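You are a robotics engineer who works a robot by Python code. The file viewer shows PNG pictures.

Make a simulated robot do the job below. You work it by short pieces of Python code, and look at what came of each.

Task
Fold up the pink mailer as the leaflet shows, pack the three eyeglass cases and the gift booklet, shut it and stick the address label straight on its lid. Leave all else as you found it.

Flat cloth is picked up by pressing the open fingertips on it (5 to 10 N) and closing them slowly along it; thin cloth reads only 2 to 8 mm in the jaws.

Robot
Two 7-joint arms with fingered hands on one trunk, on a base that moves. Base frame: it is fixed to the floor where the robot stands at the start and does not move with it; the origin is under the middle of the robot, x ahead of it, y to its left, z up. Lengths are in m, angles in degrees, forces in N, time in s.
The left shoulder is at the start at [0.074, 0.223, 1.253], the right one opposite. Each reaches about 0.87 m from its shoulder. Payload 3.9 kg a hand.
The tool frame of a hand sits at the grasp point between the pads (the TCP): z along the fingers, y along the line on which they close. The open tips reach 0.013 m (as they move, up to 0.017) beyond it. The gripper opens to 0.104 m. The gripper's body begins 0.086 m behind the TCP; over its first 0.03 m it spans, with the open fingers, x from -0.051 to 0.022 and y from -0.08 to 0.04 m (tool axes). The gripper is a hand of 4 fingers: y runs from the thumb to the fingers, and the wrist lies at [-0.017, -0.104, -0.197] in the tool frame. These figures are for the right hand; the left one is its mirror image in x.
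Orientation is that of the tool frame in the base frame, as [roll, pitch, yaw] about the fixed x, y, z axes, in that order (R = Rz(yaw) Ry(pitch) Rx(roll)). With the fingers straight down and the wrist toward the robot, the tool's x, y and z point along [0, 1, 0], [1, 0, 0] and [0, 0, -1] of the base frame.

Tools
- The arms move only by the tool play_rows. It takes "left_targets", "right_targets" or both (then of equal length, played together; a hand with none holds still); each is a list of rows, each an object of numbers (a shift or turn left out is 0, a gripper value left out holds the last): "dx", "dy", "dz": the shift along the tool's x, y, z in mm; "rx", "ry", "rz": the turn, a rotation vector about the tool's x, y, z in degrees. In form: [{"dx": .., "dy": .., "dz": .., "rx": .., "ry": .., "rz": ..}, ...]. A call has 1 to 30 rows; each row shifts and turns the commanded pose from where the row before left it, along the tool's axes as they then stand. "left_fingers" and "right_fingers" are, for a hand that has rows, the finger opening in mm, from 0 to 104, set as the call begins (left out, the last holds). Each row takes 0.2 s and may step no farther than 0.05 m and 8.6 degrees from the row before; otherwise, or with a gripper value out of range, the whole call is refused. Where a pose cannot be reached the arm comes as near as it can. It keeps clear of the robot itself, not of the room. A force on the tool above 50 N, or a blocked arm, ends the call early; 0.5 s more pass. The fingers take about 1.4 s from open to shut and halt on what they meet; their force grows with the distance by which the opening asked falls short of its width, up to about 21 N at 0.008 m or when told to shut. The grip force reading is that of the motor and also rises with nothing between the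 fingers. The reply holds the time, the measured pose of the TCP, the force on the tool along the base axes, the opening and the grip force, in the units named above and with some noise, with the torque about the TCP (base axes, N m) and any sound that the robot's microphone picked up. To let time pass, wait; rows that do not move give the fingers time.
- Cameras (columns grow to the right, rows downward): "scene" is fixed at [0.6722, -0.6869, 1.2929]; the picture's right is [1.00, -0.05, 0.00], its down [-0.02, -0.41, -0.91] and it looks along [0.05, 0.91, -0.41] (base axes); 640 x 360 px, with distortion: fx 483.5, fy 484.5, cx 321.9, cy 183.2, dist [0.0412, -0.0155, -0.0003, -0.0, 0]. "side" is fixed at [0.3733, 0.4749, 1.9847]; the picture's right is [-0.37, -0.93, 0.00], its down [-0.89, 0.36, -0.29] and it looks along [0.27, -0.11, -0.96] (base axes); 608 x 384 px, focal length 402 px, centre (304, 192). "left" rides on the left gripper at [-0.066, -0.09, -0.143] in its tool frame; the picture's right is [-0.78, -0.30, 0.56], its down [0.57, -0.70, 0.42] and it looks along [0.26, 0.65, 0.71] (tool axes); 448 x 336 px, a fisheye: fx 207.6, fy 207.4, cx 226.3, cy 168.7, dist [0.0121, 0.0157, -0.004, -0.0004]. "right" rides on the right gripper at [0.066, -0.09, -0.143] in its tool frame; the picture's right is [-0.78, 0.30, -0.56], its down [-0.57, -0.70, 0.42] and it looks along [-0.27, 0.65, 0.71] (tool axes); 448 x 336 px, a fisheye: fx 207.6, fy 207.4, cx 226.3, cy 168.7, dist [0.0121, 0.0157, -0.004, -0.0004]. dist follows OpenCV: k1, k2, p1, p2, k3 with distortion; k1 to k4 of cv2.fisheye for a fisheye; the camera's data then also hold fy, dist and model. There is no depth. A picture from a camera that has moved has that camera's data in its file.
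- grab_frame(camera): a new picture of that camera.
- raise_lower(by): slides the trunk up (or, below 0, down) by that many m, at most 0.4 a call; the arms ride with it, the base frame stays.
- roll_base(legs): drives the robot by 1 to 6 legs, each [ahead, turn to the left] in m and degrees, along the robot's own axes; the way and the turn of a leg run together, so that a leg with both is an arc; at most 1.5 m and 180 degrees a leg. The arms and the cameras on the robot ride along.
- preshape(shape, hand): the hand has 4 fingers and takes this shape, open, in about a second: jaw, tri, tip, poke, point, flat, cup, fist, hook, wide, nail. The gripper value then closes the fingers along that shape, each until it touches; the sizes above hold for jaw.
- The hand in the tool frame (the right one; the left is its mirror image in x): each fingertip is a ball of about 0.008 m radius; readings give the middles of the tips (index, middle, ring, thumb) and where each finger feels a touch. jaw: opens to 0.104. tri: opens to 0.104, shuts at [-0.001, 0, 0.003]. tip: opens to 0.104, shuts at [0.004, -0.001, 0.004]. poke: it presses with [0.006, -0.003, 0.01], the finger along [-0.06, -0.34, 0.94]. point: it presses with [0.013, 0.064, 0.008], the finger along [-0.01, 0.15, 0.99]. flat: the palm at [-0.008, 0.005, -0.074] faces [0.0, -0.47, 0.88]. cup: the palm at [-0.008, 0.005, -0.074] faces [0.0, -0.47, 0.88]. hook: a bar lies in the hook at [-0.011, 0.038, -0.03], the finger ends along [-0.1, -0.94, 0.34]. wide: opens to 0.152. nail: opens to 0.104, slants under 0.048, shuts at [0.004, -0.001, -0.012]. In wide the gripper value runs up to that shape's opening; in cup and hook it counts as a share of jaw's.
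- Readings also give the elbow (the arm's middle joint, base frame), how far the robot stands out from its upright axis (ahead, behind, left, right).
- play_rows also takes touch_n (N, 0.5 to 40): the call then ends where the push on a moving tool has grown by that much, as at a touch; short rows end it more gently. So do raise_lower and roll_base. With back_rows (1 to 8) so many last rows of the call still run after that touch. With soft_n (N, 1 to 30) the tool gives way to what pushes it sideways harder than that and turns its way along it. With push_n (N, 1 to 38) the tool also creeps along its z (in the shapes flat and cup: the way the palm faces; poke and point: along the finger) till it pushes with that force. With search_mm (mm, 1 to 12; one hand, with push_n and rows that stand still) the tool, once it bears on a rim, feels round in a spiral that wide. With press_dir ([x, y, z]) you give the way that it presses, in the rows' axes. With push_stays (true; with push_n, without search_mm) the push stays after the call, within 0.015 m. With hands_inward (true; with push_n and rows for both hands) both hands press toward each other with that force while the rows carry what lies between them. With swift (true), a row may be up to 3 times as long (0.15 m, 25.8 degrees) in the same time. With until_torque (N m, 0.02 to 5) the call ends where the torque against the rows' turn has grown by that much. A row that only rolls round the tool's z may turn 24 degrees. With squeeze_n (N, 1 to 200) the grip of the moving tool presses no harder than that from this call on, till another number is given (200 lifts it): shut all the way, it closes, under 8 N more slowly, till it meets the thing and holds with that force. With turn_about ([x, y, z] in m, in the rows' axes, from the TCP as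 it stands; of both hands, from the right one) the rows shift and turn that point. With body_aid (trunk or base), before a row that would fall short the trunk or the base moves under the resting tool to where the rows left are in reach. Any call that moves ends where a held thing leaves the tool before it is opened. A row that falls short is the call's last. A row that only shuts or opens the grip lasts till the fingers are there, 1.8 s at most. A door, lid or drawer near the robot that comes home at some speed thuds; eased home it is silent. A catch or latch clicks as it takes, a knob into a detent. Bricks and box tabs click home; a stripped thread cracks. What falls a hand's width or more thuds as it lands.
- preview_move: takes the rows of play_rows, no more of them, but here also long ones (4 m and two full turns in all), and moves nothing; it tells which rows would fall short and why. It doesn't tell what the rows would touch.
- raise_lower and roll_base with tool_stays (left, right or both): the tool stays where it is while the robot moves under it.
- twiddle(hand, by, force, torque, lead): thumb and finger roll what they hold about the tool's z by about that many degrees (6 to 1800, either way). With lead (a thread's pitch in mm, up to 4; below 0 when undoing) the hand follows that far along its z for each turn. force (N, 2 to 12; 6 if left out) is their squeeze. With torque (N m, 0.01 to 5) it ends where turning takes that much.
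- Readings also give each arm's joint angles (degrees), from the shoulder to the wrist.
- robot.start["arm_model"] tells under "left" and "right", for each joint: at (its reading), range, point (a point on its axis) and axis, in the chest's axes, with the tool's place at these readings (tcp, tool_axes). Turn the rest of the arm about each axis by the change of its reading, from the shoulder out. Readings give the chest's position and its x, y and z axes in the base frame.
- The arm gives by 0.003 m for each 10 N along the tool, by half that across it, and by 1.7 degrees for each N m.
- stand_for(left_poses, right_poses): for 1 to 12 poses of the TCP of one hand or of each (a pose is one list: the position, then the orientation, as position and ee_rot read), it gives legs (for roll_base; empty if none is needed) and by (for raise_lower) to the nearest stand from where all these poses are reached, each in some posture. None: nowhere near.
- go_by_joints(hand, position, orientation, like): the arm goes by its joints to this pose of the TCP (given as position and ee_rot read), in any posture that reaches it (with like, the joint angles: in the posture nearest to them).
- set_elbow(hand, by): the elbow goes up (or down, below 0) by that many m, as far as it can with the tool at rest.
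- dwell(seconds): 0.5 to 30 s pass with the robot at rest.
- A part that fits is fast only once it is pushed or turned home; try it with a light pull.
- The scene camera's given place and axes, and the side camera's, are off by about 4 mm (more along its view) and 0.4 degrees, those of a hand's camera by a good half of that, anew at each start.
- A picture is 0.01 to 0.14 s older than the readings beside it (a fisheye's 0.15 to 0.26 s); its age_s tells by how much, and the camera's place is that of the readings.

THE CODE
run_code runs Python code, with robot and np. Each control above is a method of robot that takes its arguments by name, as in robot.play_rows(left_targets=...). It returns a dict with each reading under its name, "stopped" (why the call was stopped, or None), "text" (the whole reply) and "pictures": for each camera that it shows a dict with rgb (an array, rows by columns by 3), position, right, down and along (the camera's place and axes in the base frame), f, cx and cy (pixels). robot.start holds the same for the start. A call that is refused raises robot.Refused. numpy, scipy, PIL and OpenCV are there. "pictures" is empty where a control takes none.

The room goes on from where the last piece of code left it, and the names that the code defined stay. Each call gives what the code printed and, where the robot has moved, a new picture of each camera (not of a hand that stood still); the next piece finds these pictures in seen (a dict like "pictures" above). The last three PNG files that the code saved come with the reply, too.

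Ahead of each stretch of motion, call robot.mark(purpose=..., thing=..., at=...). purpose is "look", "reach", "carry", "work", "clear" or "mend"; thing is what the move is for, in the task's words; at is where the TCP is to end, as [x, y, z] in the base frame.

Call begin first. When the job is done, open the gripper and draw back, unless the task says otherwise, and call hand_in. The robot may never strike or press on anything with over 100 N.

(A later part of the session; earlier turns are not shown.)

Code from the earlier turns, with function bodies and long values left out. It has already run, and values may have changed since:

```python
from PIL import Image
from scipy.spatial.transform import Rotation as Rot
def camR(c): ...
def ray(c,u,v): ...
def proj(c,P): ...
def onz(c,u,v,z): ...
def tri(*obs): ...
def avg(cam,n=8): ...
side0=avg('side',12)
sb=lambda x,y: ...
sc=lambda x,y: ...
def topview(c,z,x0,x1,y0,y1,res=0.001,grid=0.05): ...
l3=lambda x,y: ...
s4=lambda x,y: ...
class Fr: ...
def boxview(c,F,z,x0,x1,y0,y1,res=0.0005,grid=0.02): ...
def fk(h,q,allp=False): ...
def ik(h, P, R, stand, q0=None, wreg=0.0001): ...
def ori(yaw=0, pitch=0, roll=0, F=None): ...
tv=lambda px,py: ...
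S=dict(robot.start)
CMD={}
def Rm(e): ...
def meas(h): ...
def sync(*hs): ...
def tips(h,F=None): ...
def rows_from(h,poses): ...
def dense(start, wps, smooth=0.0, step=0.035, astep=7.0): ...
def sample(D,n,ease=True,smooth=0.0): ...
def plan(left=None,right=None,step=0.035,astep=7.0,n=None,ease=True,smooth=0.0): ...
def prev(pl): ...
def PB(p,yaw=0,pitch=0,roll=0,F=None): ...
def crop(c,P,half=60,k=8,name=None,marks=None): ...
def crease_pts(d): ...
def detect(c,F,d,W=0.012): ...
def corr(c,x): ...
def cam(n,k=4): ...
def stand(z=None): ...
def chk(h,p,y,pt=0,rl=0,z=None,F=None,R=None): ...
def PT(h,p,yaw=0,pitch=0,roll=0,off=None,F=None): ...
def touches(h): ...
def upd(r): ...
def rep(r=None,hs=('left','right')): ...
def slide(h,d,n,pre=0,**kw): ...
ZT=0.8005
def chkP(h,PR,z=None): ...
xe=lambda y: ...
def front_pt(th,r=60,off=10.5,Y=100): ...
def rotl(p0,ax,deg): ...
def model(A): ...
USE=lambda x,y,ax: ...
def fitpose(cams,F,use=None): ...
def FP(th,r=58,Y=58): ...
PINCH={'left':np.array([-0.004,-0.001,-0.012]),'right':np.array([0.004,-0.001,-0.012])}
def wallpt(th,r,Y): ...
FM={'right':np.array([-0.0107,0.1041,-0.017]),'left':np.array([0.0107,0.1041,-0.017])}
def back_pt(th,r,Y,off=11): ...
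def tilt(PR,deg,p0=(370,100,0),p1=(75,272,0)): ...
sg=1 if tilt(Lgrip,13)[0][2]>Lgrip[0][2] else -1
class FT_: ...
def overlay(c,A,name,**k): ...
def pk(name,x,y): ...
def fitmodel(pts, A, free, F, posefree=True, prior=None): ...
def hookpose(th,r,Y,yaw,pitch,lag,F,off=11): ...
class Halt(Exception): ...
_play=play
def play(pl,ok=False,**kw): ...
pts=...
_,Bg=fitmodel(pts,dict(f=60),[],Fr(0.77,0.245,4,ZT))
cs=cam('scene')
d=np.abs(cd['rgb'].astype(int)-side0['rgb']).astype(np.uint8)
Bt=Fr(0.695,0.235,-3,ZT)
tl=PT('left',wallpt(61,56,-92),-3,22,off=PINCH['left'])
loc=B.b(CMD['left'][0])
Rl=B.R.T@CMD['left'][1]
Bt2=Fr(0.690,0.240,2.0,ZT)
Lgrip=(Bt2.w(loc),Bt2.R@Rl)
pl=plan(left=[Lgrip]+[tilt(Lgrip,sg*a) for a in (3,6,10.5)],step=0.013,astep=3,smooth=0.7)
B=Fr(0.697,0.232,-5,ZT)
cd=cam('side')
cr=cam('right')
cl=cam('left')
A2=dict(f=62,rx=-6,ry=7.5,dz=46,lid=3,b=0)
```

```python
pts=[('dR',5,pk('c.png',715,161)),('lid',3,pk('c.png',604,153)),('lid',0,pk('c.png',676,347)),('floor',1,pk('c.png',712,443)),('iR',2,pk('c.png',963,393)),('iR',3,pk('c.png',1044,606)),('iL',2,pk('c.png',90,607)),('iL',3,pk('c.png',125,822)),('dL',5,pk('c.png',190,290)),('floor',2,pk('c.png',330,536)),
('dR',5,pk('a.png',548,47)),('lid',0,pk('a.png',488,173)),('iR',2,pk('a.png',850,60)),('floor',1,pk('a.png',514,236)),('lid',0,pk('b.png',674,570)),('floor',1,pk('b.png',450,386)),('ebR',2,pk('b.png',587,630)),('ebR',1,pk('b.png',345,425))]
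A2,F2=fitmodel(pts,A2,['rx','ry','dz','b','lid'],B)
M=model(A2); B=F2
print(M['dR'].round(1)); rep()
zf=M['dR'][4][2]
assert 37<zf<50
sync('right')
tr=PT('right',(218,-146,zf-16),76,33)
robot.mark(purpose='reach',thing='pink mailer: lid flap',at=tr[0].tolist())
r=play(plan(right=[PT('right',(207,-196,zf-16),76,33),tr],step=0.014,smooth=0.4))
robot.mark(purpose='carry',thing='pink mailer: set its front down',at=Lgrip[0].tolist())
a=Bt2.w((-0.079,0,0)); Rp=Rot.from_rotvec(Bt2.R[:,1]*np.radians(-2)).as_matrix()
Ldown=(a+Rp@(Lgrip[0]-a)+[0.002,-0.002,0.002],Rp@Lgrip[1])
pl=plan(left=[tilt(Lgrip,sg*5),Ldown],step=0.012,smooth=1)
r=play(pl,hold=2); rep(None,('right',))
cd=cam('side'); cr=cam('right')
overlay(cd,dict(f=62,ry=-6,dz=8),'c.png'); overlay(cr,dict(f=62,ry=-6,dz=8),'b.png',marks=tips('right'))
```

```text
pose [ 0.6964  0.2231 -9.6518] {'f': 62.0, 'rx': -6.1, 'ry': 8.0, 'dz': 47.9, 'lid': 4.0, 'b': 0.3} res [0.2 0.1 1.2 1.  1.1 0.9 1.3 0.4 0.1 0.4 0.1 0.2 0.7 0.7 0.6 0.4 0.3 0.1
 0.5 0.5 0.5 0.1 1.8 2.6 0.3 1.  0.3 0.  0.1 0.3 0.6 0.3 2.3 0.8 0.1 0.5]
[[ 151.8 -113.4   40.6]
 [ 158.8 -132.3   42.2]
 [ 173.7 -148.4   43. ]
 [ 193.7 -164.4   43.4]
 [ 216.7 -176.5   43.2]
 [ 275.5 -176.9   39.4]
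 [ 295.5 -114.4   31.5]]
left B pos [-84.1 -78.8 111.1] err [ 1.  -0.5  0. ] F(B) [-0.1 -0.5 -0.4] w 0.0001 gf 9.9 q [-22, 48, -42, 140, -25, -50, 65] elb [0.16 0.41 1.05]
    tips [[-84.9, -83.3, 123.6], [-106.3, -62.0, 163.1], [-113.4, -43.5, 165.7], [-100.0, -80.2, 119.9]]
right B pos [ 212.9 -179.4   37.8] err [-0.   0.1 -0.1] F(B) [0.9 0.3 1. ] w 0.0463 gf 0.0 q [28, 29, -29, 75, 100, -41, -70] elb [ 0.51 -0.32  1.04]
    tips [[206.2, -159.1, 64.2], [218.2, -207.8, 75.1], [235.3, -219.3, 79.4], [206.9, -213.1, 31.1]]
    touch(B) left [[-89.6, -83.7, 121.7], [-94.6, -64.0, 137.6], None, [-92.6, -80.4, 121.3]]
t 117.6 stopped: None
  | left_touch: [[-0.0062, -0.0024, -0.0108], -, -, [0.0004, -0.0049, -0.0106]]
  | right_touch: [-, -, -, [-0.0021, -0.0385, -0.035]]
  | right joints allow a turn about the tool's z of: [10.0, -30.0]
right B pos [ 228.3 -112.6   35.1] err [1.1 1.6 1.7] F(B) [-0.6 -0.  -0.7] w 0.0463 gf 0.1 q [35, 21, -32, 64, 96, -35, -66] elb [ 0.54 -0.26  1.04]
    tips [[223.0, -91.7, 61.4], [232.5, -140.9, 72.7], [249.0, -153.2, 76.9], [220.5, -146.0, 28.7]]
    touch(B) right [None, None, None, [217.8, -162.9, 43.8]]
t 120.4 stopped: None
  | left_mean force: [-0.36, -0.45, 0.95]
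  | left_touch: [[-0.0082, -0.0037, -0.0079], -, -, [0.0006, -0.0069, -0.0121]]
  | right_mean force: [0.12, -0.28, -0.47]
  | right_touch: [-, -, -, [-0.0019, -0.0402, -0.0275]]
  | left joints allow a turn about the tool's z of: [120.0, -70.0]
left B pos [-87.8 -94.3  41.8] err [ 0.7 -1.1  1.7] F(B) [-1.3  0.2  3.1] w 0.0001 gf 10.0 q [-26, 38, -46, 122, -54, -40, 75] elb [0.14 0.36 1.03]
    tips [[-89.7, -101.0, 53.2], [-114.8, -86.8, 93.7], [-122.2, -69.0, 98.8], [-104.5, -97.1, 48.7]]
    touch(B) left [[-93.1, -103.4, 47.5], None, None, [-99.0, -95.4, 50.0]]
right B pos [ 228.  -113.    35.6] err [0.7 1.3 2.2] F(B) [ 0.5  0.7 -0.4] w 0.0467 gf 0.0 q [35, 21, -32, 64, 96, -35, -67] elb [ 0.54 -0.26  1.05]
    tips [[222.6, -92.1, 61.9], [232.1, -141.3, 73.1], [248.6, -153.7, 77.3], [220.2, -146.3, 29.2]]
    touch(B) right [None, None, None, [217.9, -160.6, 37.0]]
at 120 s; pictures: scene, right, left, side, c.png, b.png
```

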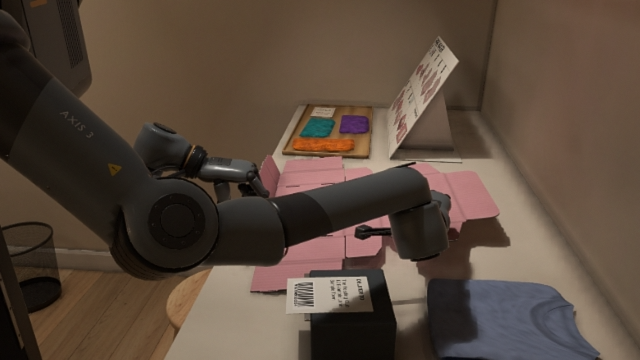

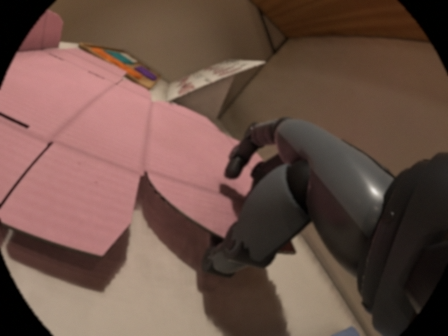

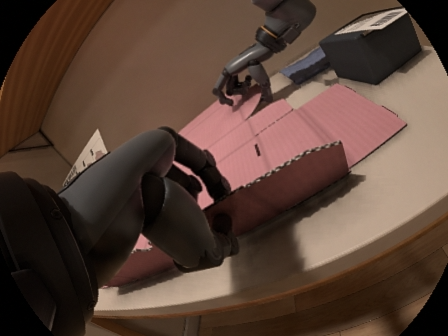

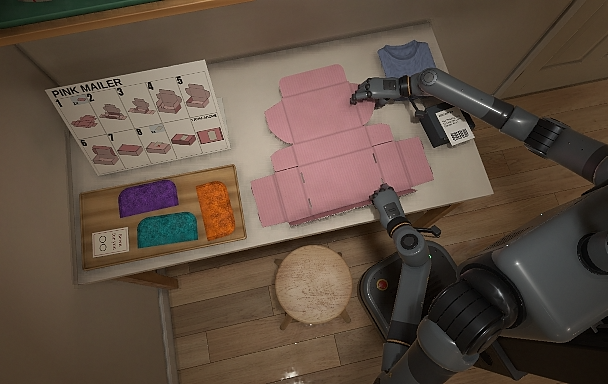

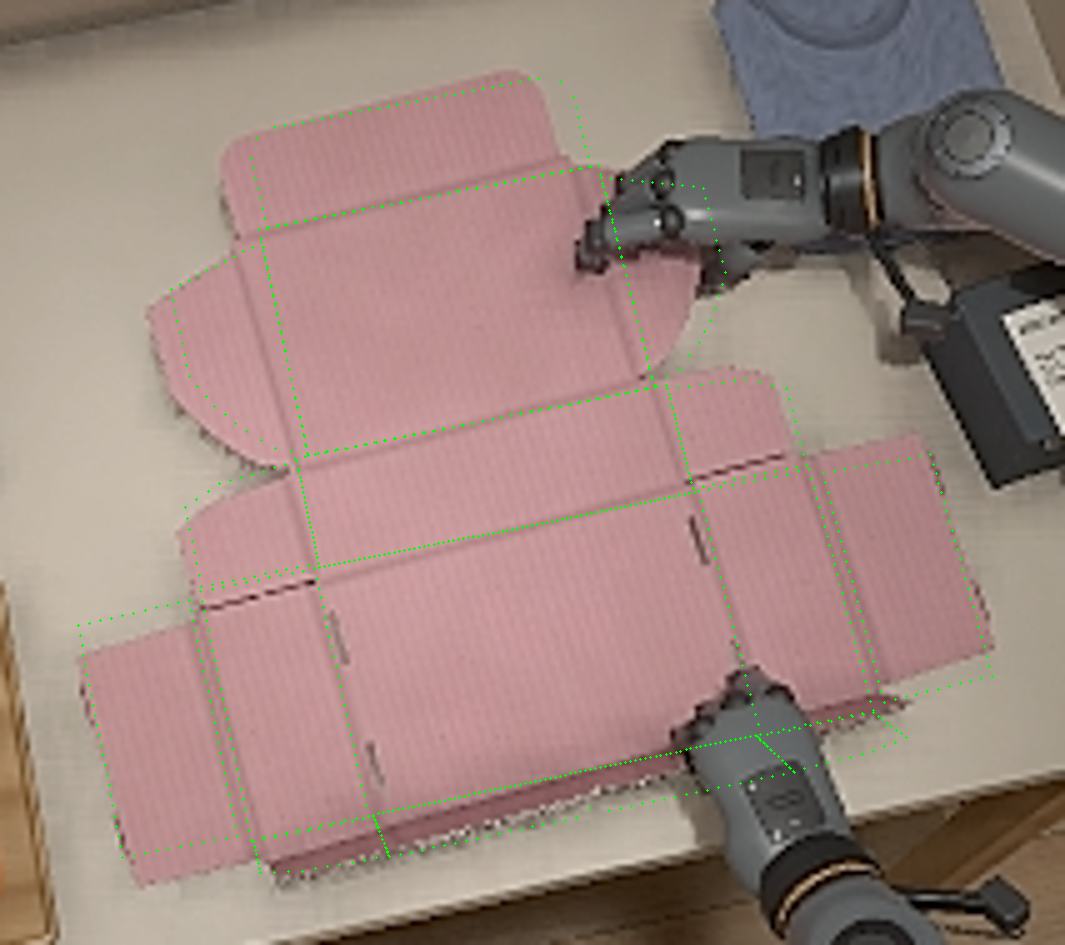

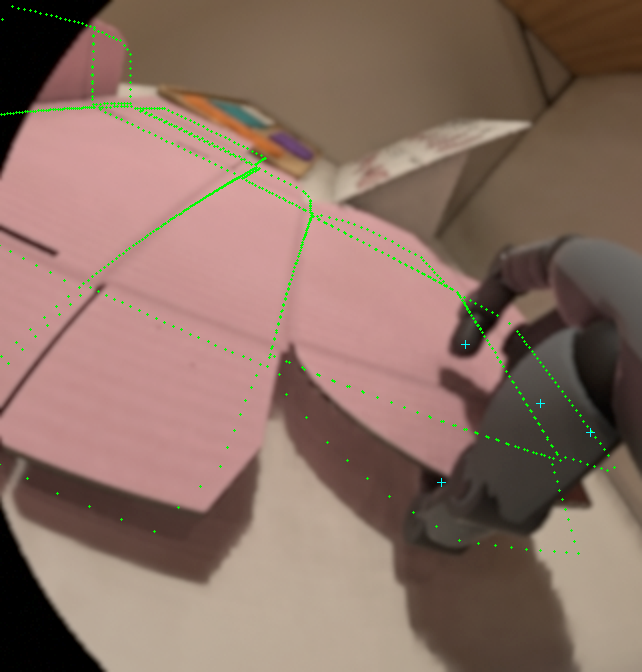

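```python
Pr,Rr=CMD['right']
r=play({'right':[(Pr+B.R@np.array([0,-0.002,-0.002]),Rr)]*2},rf=28)
robot.mark(purpose='clear',thing='pink mailer: front wall',at=B.w((-0.03,0.17,0.07)).tolist())
P,R=CMD['left']
pl=plan(left=[(P+[-0.010,0,0.06],R),PB((-70,30,115),-35,14),PB((-30,178,80),-84,14)],smooth=0.8)
pl['left']=[(P,R)]*3+pl['left']
r=play(pl,lf=40); rep(None,('right',))
assert tips('left',B)[:,2].min()>0.07
r=upd(robot.preshape(shape='flat',hand='left')); sync('left')
cd=cam('side'); cr=cam('right'); cl=cam('left'); rep()
overlay(cd,dict(f=55,ry=-6,dz=8),'c.png'); overlay(cr,dict(f=55,ry=-6,dz=8),'b.png',marks=tips('right'));overlay(cl,dict(f=55,ry=-6,dz=8),'a.png',marks=tips('left'))
```

```text
t 121.3 stopped: None
  | left_touch: [[-0.0089, -0.0045, -0.0079], -, -, [0.0003, -0.0056, -0.0125]]
  | right_touch: [-, -, -, [0.0018, -0.0232, -0.0206]]
  | right joints allow a turn about the tool's z of: [10.0, -30.0]
right B pos [ 228.3 -114.8   31.2] err [ 1.   1.4 -0.2] F(B) [-1.1 -1.3 -0.2] w 0.0346 gf 20.5 q [35, 21, -32, 64, 96, -35, -67] elb [ 0.54 -0.26  1.04]
    tips [[221.3, -102.8, 53.0], [232.7, -145.5, 70.1], [249.1, -157.0, 75.2], [220.5, -143.5, 27.3]]
    touch(B) right [None, None, None, [219.1, -144.1, 36.1]]
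t 127.0 stopped: None
  | right_touch: [-, -, -, [0.0022, -0.0189, -0.019]]
  | left joints allow a turn about the tool's z of: [240.0, -110.0]
left B pos [-30.6 179.7  78.7] err [-0.6  1.7 -1.3] F(B) [-0.4 -0.3  0.3] w 0.0396 gf 0.1 q [53, 67, -90, 52, -23, 82, 50] elb [0.42 0.47 1.2 ]
    tips [[-37.5, 156.8, 96.5], [-20.8, 195.6, 122.6], [-2.2, 203.5, 129.6], [-34.7, 210.9, 84.0]]
right B pos [ 228.4 -115.    31.1] err [ 1.2  1.2 -0.3] F(B) [ 0.4 -0.1 -0.4] w 0.0281 gf 0.0 q [35, 22, -33, 64, 97, -34, -67] elb [ 0.54 -0.26  1.04]
    tips [[222.6, -101.7, 51.9], [232.2, -144.7, 68.5], [249.1, -156.1, 72.7], [221.0, -140.3, 30.7]]
    touch(B) right [None, None, None, [219.9, -139.8, 36.9]]
left B pos [-30.3 179.9  78.7] err [0. 0. 0.] F(B) [-0.1 -1.1 -0.2] w 0.0963 gf 0.1 q [53, 67, -90, 52, -23, 82, 50] elb [0.42 0.47 1.2 ]
    tips [[-37.2, 93.5, 122.4], [-9.2, 89.0, 115.8], [16.4, 101.5, 116.5], [-72.9, 134.9, 135.4]]
right B pos [ 228.5 -114.9   31. ] err [ 1.3  1.3 -0.4] F(B) [-0.8 -0.2 -0.9] w 0.0275 gf 0.1 q [35, 22, -33, 64, 97, -35, -67] elb [ 0.54 -0.26  1.04]
    tips [[222.6, -101.6, 51.8], [232.3, -144.6, 68.4], [249.1, -156.0, 72.6], [222.2, -140.4, 28.9]]
    touch(B) right [None, None, None, [221.1, -139.1, 37.3]]
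at 128 s; pictures: scene, right, left, side, c.png, b.png, a.png
```

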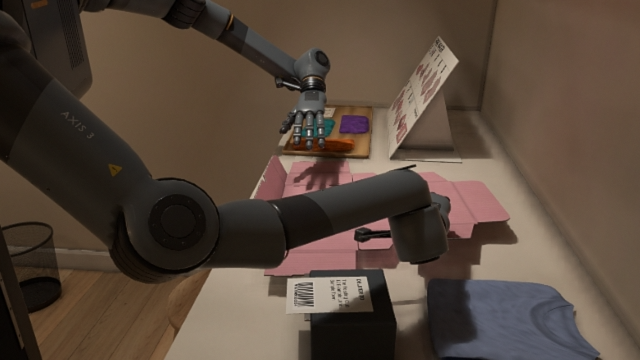

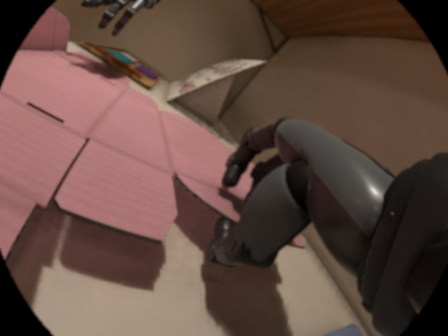

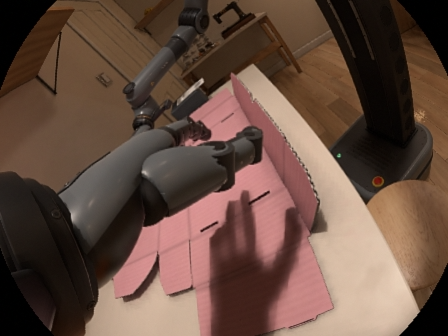

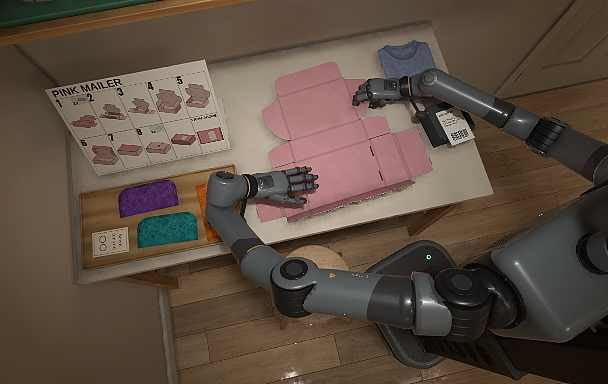

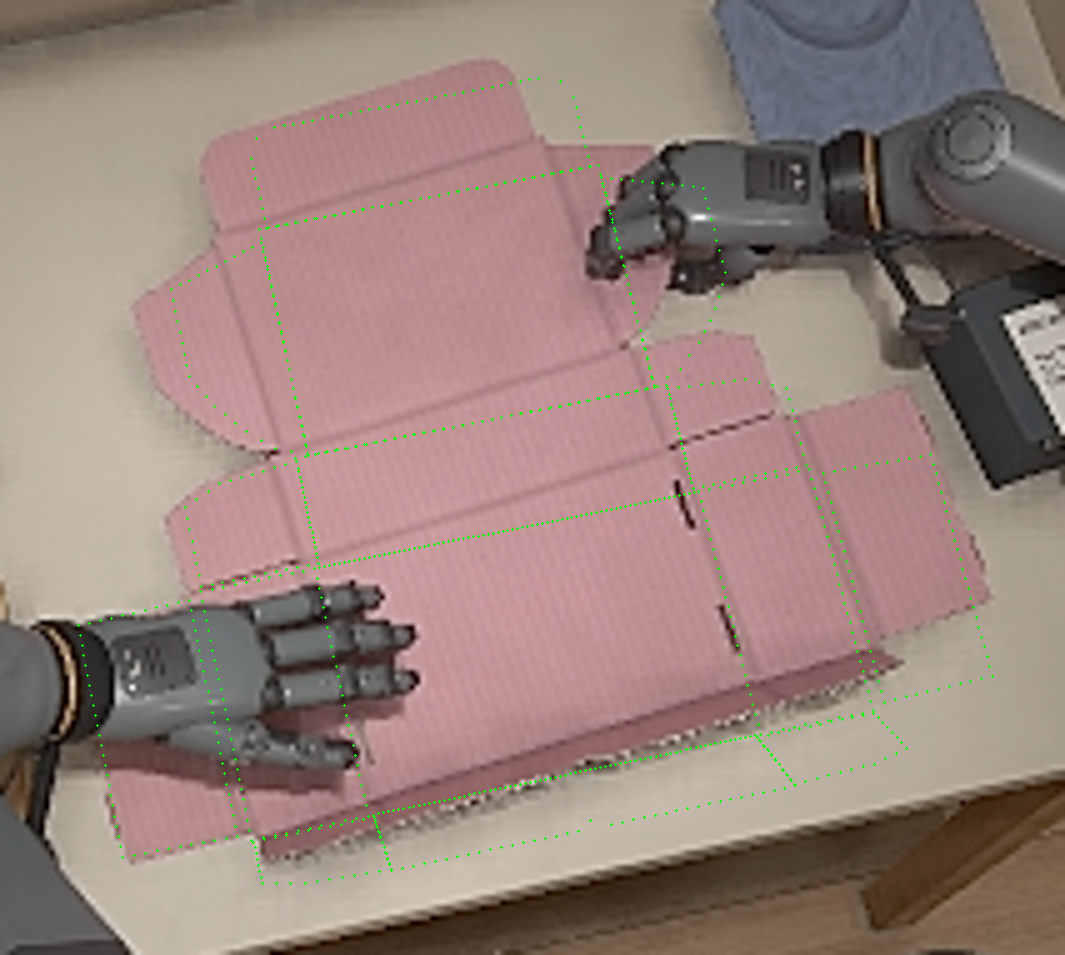

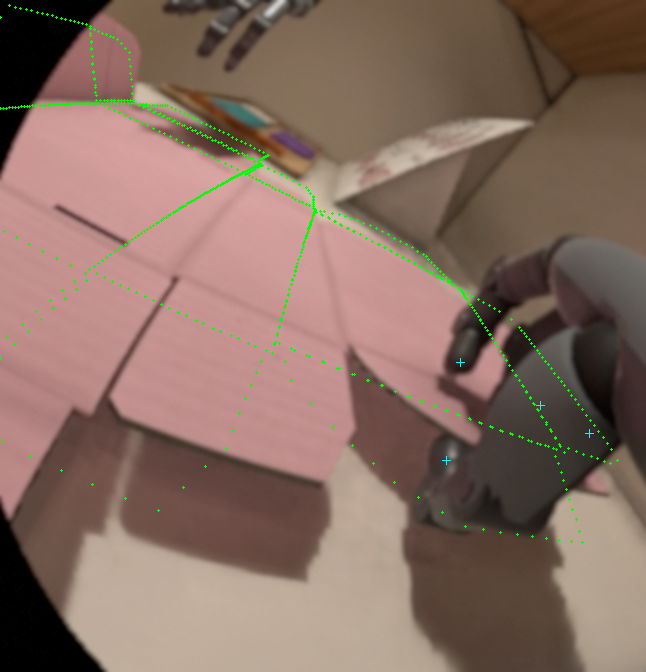

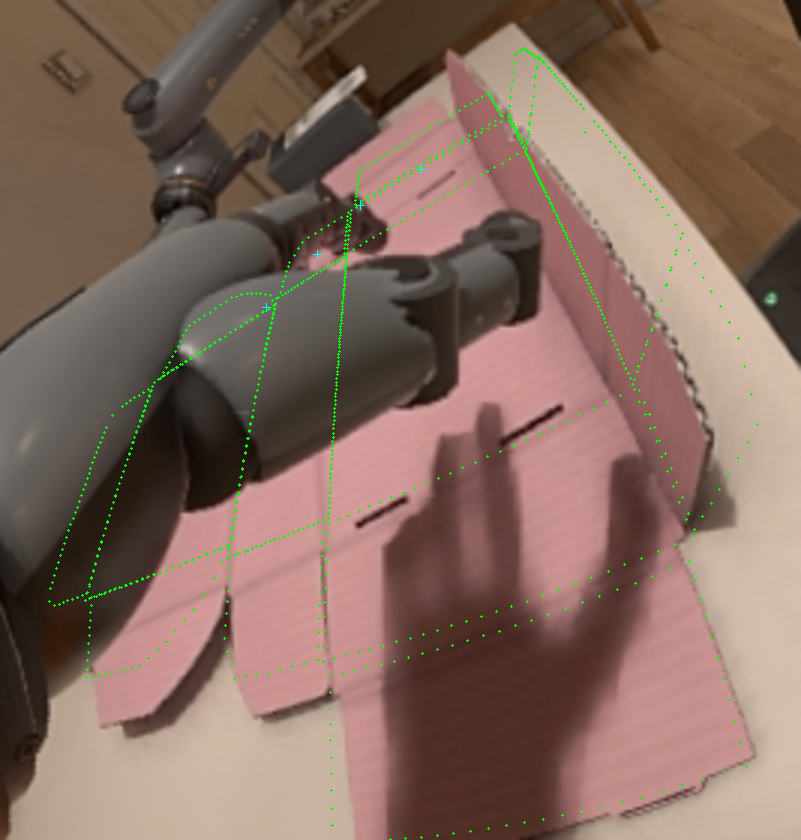

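```python
pts=[('lid',3,pk('c.png',540,143)),('lid',0,pk('c.png',626,347)),('floor',1,pk('c.png',672,447)),('iR',2,pk('c.png',903,387)),('iR',3,pk('c.png',990,598)),('iL',3,pk('c.png',131,862)),('dL',5,pk('c.png',132,308)),('floor',2,pk('c.png',298,560)),('lid',2,pk('c.png',216,238)),
('lid',0,pk('b.png',347,347)),('floor',1,pk('b.png',177,277)),('ebR',2,pk('b.png',322,484)),('iL',3,pk('a.png',755,755)),('dL',5,pk('a.png',102,725)),('ebL',2,pk('a.png',256,716)),('efR',2,pk('a.png',447,52))]
A2,F2=fitmodel(pts,dict(f=55,ry=-4,dz=10,rx=-3),['rx','ry','dz','b','lid','f'],B)
M=model(A2); B=F2
print(M['dR'].round(1),M['floor'].round(1)); rep(); print(S['left_fingertips'])
overlay(cd,A2,'c.png',marks=np.r_[tips('left'),tips('right')]); overlay(cr,A2,'b.png',marks=np.r_[tips('left'),tips('right')])
```

```text
pose [ 0.7157  0.2242 -5.2016] {'f': 61.0, 'ry': -1.2, 'dz': 16.4, 'rx': -4.0, 'b': -0.1, 'lid': 3.2} res [0.7 1.1 1.5 0.8 0.  0.1 0.1 0.1 0.1 0.1 0.4 0.1 0.2 0.6 0.3 0.4 0.4 0.2
 1.9 0.  0.9 0.1 1.  0.1 0.2 0.3 0.5 0.5 0.5 0.1 0.  0.1]
[[ 152.9 -111.4   28.8]
 [ 159.9 -130.3   30.7]
 [ 174.9 -146.2   32.9]
 [ 194.8 -162.1   35.5]
 [ 217.7 -173.9   38.1]
 [ 276.6 -173.6   42.6]
 [ 296.5 -110.6   39.7]] [[ -79.  -122.7   24.8]
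 [  79.  -122.5   28.1]
 [  79.   122.9   10.9]
 [ -79.   122.7    7.7]]
left B pos [-35.3 178.8  78.7] err [0. 0. 0.] F(B) [-0.2 -1.1 -0.2] w 0.0963 gf 0.1 q [53, 67, -90, 52, -23, 82, 50] elb [0.42 0.47 1.2 ]
    tips [[-49.0, 93.2, 122.4], [-21.3, 86.6, 115.8], [5.1, 97.0, 116.5], [-81.3, 137.3, 135.4]]
right B pos [ 199.8 -135.2   31. ] err [ 1.4  1.2 -0.4] F(B) [-0.8 -0.2 -0.9] w 0.0275 gf 0.1 q [35, 22, -33, 64, 97, -35, -67] elb [ 0.54 -0.26  1.04]
    tips [[195.0, -121.5, 51.8], [201.3, -165.0, 68.4], [217.2, -177.7, 72.6], [191.5, -160.1, 28.9]]
    touch(B) right [None, None, None, [190.5, -158.7, 37.3]]
[[-0.0164, 0.0932, -0.0217], [0.011, 0.0989, -0.0134], [0.0378, 0.0898, -0.0163], [-0.0472, 0.0526, -0.0453]]
at 128 s; pictures: c.png, b.png
```

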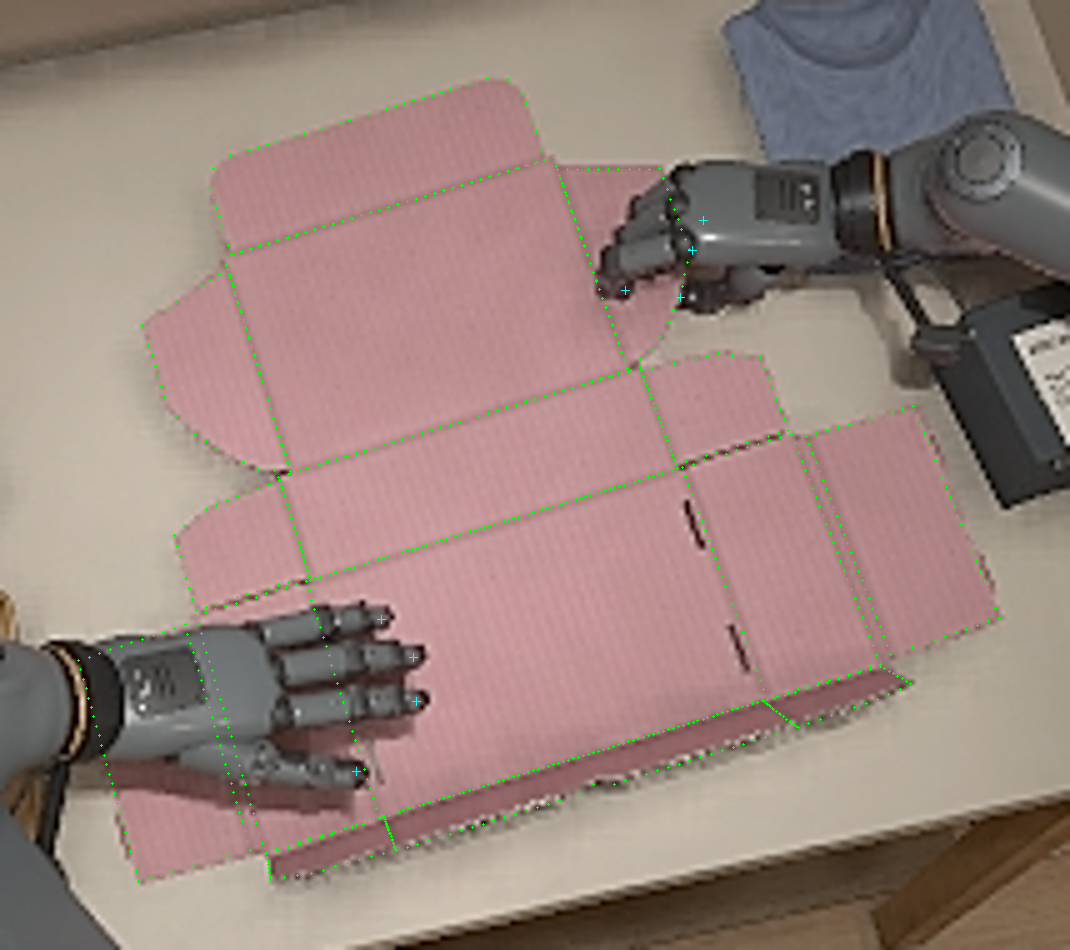

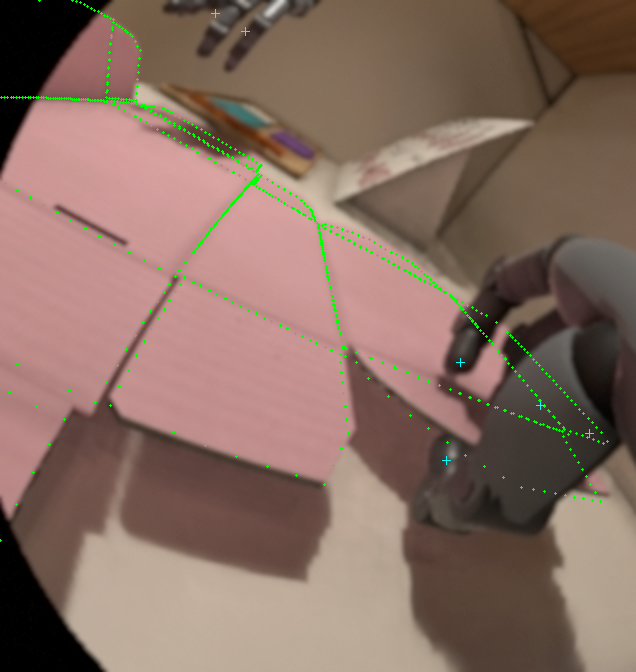

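```python
FM['left']=np.array([0.011,0.101,-0.015])
robot.mark(purpose='reach',thing='pink mailer: floor panel',at=PT('left',(-13,82,11),-88,15,off=FM['left'])[0].tolist())
pl=plan(left=[PT('left',(-13,82,36),-88,15,off=FM['left'])],step=0.022)
prev(plan(left=[PT('left',(-13,82,36),-88,15,off=FM['left']),PT('left',(-13,82,8),-88,15,off=FM['left'])],step=0.022))
r=play(pl)
```

```text
7 rows; every row is in reach
left fingertips at the last pose, as now bent (base frame): [[0.683, 0.316, 0.814], [0.71, 0.306, 0.807], [0.737, 0.314, 0.808], [0.654, 0.363, 0.826]]
t 130.0 stopped: None
  | right_touch: [-, -, -, [0.0001, -0.0184, -0.0192]]
  | left joints allow a turn about the tool's z of: [0.0, -280.0]
left B pos [-26.  171.9  -5.7] err [ 1.3 -3.3 -1.1] F(B) [ 0.1  0.4 -0.1] w 0.0963 gf 0.1 q [48, 48, -93, 26, -19, 87, 41] elb [0.46 0.42 1.13]
    tips [[-39.3, 86.6, 42.1], [-11.6, 74.9, 39.8], [16.6, 86.1, 40.8], [-65.8, 129.4, 54.1]]
at 130 s; pictures: scene, left, side
```

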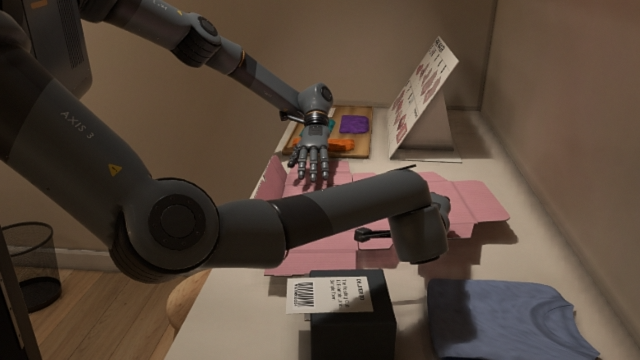

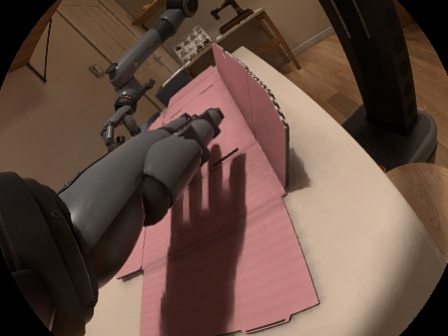

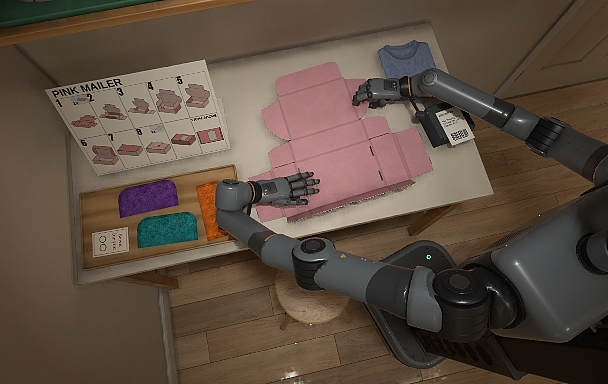

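```python
Pl,Rl=CMD['left']; Pr,Rr=CMD['right']
dz=[-8,-15,-20,-22,-23,-24,-25,-27]; u=[0,0,0.05,0.3,0.6,0.85,1,1]
dR=B.R@np.array([0.020,0.014,0.001])
r=play({'left':[(Pl+[0,0,z/1000],Rl) for z in dz],'right':[(Pr+dR*s,Rr) for s in u]},hold=1)
```

```text
t 132.3 stopped: None
  | left_touch: [-, [0.0124, 0.1035, -0.0129], [0.039, 0.0954, -0.0165], -]
  | right_touch: [-, -, -, [0.001, -0.0175, -0.0206]]
  | left joints allow a turn about the tool's z of: [0.0, -80.0]
  | right joints allow a turn about the tool's z of: [10.0, -20.0]
left B pos [-27.  172.4 -30.6] err [ 0.2 -2.8  1. ] F(B) [ 0.8 -0.   0.6] w 0.0963 gf 0.1 q [54, 39, -146, 18, 32, 90, 32] elb [0.47 0.39 1.12]
    tips [[-40.2, 87.3, 17.7], [-12.5, 76.5, 16.6], [15.2, 86.4, 17.8], [-66.7, 130.1, 29.5]]
right B pos [ 219.9 -121.7   30.9] err [ 1.4  0.7 -1.5] F(B) [-0.3  0.4 -0.3] w 0.028 gf 0.1 q [41, 17, -31, 54, 100, -37, -73] elb [ 0.56 -0.24  1.06]
    tips [[215.0, -108.0, 51.7], [221.3, -151.6, 68.3], [237.3, -164.2, 72.5], [211.6, -146.7, 28.8]]
    touch(B) left [None, [-11.2, 76.4, 9.0], [15.1, 86.1, 10.3], None]
    touch(B) right [None, None, None, [210.7, -145.9, 38.8]]
at 132 s; pictures: scene, right, left, side
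```

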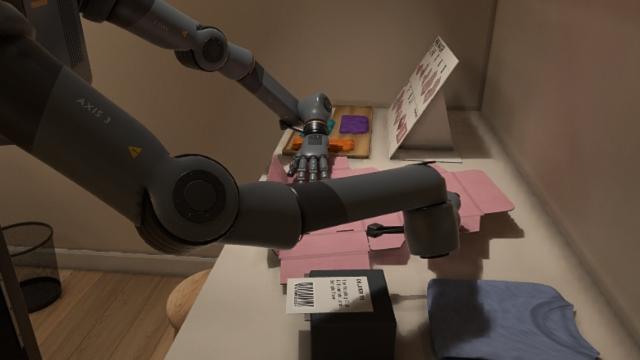

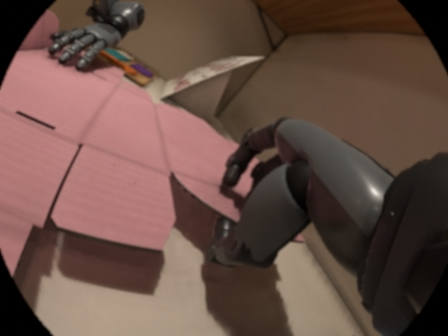

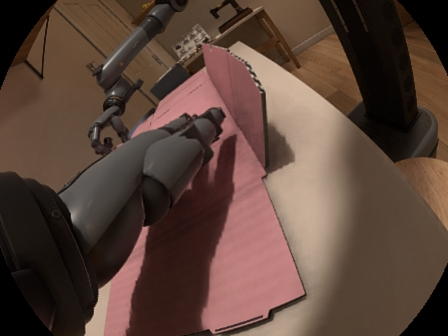

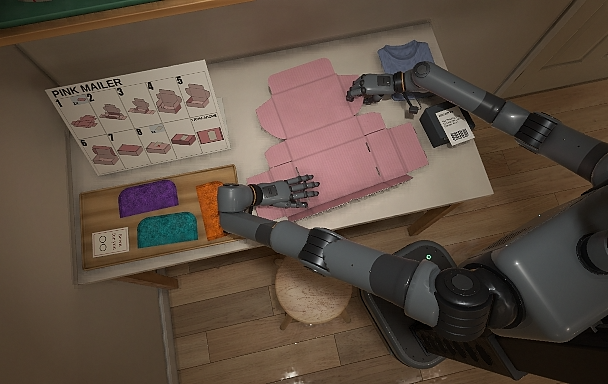

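```python
def downdir(h): return (CMD[h][1].T@np.array([0,0,-1.])).tolist()
robot.mark(purpose='work',thing='pink mailer: hold the floor panel',at=(CMD['left'][0]-[0,0,0.006]).tolist())
r=play({'left':[CMD['left']]*5},push_n=5,push_stays=True,press_dir=downdir('left')); rep(None,('right',))
cd=cam('side'); cr=cam('right')
overlay(cd,A2,'c.png',marks=np.r_[tips('left'),tips('right')]); overlay(cr,A2,'b.png',marks=np.r_[tips('left'),tips('right')])
```

```text
t 133.4 stopped: None
  | left_mean force: [0.54, 0.55, 1.65]
  | left_still pressing with: 5
  | left_touch: [-, [0.0122, 0.1044, -0.0135], [0.0386, 0.0963, -0.0173], -]
  | left hand out of reach, approached as far as the arm can: row 3 (row 3: joint 3 at its end (1 is at the shoulder); short by 0.0 m and 0.0 degrees)
  | right_mean force: [-0.16, -0.38, -0.73]
  | right_touch: [-, -, -, [0.0024, -0.0181, -0.0202]]
  | left joints allow a turn about the tool's z of: [0.0, -80.0]
left B pos [-28.1 171.3 -30.9] err [0. 0. 0.] F(B) [-0.1  1.2  1.3] w 0.0963 gf 0.1 q [54, 39, -146, 18, 32, 90, 32] elb [0.48 0.39 1.11]
    tips [[-41.4, 86.4, 17.7], [-13.7, 75.6, 16.7], [13.9, 84.4, 18.3], [-67.9, 129.2, 29.3]]
    touch(B) left [None, [-12.5, 74.8, 9.8], [13.5, 84.5, 11.4], None]
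right B pos [ 219.8 -121.9   30.9] err [ 1.3  0.5 -1.5] F(B) [ 0.4 -0.6 -1.3] w 0.0276 gf 0.1 q [41, 17, -30, 54, 100, -37, -73] elb [ 0.56 -0.24  1.06]
    tips [[215.0, -108.2, 51.7], [221.3, -151.8, 68.3], [237.2, -164.4, 72.5], [211.1, -145.6, 30.8]]
    touch(B) right [None, None, None, [209.2, -145.9, 38.2]]
at 133 s; pictures: scene, side, c.png, b.png
```

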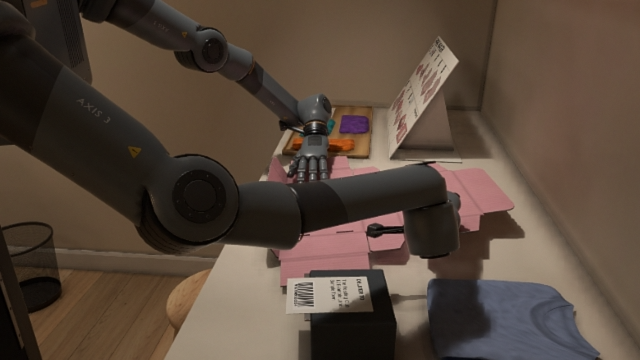

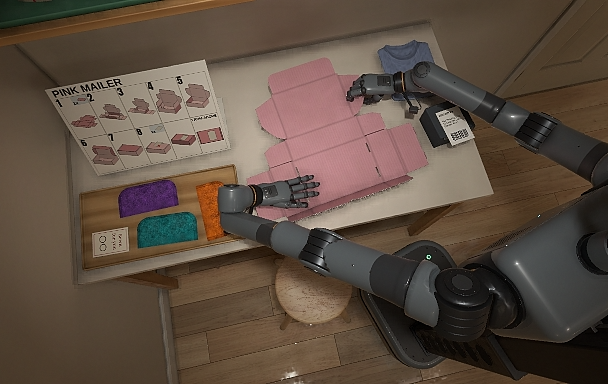

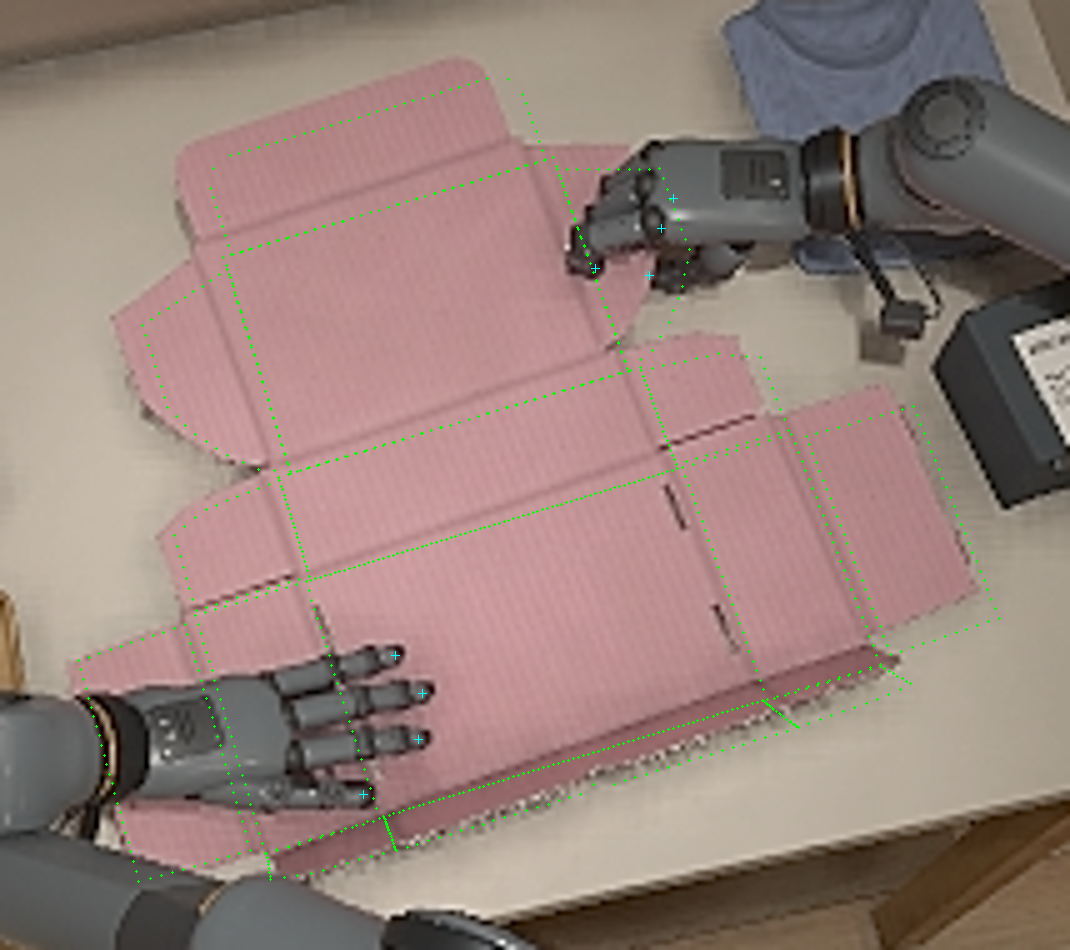

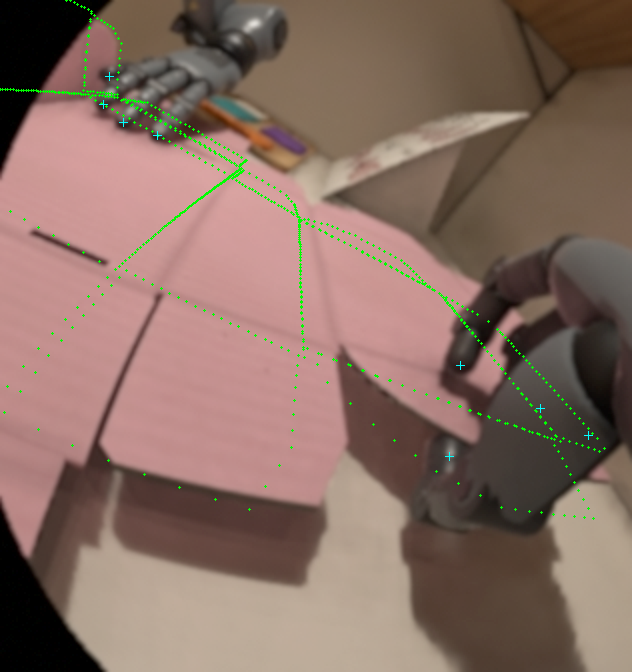

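```python
r=upd(robot.raise_lower(by=-0.06,tool_stays='both')); rep(r); print(S['chest position'])
```

```text
t 135.2 stopped: None
  | left_still pressing with: 5
  | left_touch: [-, [0.0121, 0.1048, -0.0142], [0.0391, 0.0964, -0.0183], -]
  | right_touch: [-, -, -, [0.0022, -0.0181, -0.0192]]
left B pos [-27.9 171.8 -33.5] err [ 0.3  0.4 -2.6] F(B) [ 0.  -0.2  2.2] w 0.0963 gf 0.1 q [69, 54, -141, 46, 19, 81, 31] elb [0.48 0.43 1.15]
    tips [[-41.4, 86.9, 15.1], [-13.7, 75.9, 14.1], [14.4, 84.3, 16.5], [-67.8, 129.8, 26.7]]
right B pos [ 219.9 -121.9   31.4] err [ 1.4  0.5 -1. ] F(B) [ 0.8  1.  -0.5] w 0.0275 gf 0.1 q [40, 24, -35, 69, 93, -34, -55] elb [ 0.56 -0.27  1.01]
    tips [[215.1, -108.2, 52.2], [221.4, -151.8, 68.8], [237.3, -164.4, 73.0], [210.5, -146.5, 30.2]]
    touch(B) left [None, [-12.7, 74.9, 8.0], [14.0, 85.0, 9.7], None]
    touch(B) right [None, None, None, [209.7, -145.4, 37.8]]
[0.2319, -0.0099, 1.1918]
at 135 s; pictures: scene, side
```

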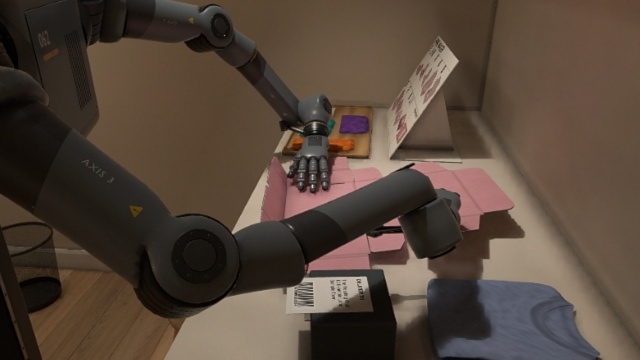

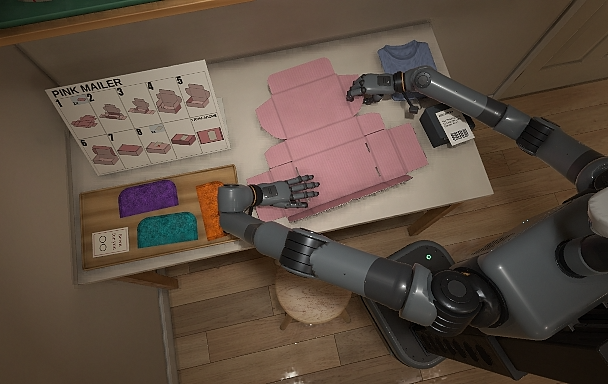

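```python
sync('left')
r=play({'left':[CMD['left']]*5},push_n=6,push_stays=True,press_dir=downdir('left')); rep(None,('right',))
if S.get('right_touch') is None: raise Halt('thumb lost the flap')
Pr,Rr=CMD['right']
r=play(plan(right=[(Pr+B.R@np.array([0.026,0.008,0.0]),Rr)],step=0.008)); rep(None,('left',))
cd=cam('side'); cr=cam('right'); cs=cam('scene')
overlay(cd,A2,'c.png',marks=np.r_[tips('left'),tips('right')]); overlay(cr,A2,'b.png',marks=np.r_[tips('left'),tips('right')])
```

```text
t 136.8 stopped: None
  | left_mean force: [-0.79, -0.04, 3.98]
  | left_still pressing with: 6
  | left_touch: [-, [0.0114, 0.1049, -0.0144], [0.0389, 0.0955, -0.0176], -]
  | right_mean force: [0.21, 0.38, -1.45]
  | right_touch: [-, -, -, [0.0011, -0.0177, -0.0183]]
  | left joints allow a turn about the tool's z of: [40.0, -80.0]
left B pos [-26.5 171.2 -35.3] err [0. 0. 0.] F(B) [-0.4 -0.4  5. ] w 0.0963 gf 0.0 q [68, 53, -141, 45, 20, 82, 31] elb [0.48 0.43 1.14]
    tips [[-40.1, 86.7, 14.0], [-12.5, 75.8, 13.1], [15.3, 85.7, 14.0], [-66.5, 129.7, 25.1]]
    touch(B) left [None, [-12.1, 74.6, 7.3], [15.0, 85.4, 7.9], None]
right B pos [ 219.7 -121.8   31. ] err [ 1.2  0.6 -1.4] F(B) [ 0.4  0.3 -1.5] w 0.0276 gf 0.0 q [40, 24, -35, 69, 93, -34, -56] elb [ 0.56 -0.27  1.01]
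    tips [[214.8, -108.2, 51.8], [221.1, -151.7, 68.3], [237.0, -164.4, 72.6], [210.3, -146.4, 29.8]]
    touch(B) right [None, None, None, [210.7, -144.9, 36.8]]
t 138.2 stopped: None
  | left_still pressing with: 6
  | left_touch: [-, [0.0118, 0.103, -0.0118], [0.0387, 0.0923, -0.0144], -]
  | right_touch: [-, -, -, [0.0023, -0.019, -0.0184]]
  | right joints allow a turn about the tool's z of: [10.0, -20.0]
right B pos [ 245.6 -114.4   31.9] err [ 1.2 -0.  -0.5] F(B) [-1.   0.6 -1.7] w 0.0278 gf 0.1 q [46, 20, -32, 57, 97, -38, -63] elb [ 0.57 -0.24  1.02]
    tips [[240.8, -100.8, 52.7], [247.1, -144.3, 69.2], [263.0, -157.0, 73.5], [237.3, -139.2, 29.9]]
    touch(B) right [None, None, None, [235.2, -138.3, 37.1]]
left B pos [-25.5 171.8 -35.7] err [ 1.1  0.6 -0.4] F(B) [1.5 1.7 5.4] w 0.0963 gf 0.1 q [68, 53, -140, 45, 20, 81, 31] elb [0.48 0.43 1.14]
    tips [[-38.4, 87.3, 13.7], [-10.8, 76.3, 10.8], [15.9, 87.0, 10.7], [-65.1, 130.2, 24.9]]
    touch(B) left [None, [-10.0, 76.5, 4.0], [16.5, 88.6, 3.6], None]
at 138 s; pictures: scene, right, left, side, c.png, b.png
```

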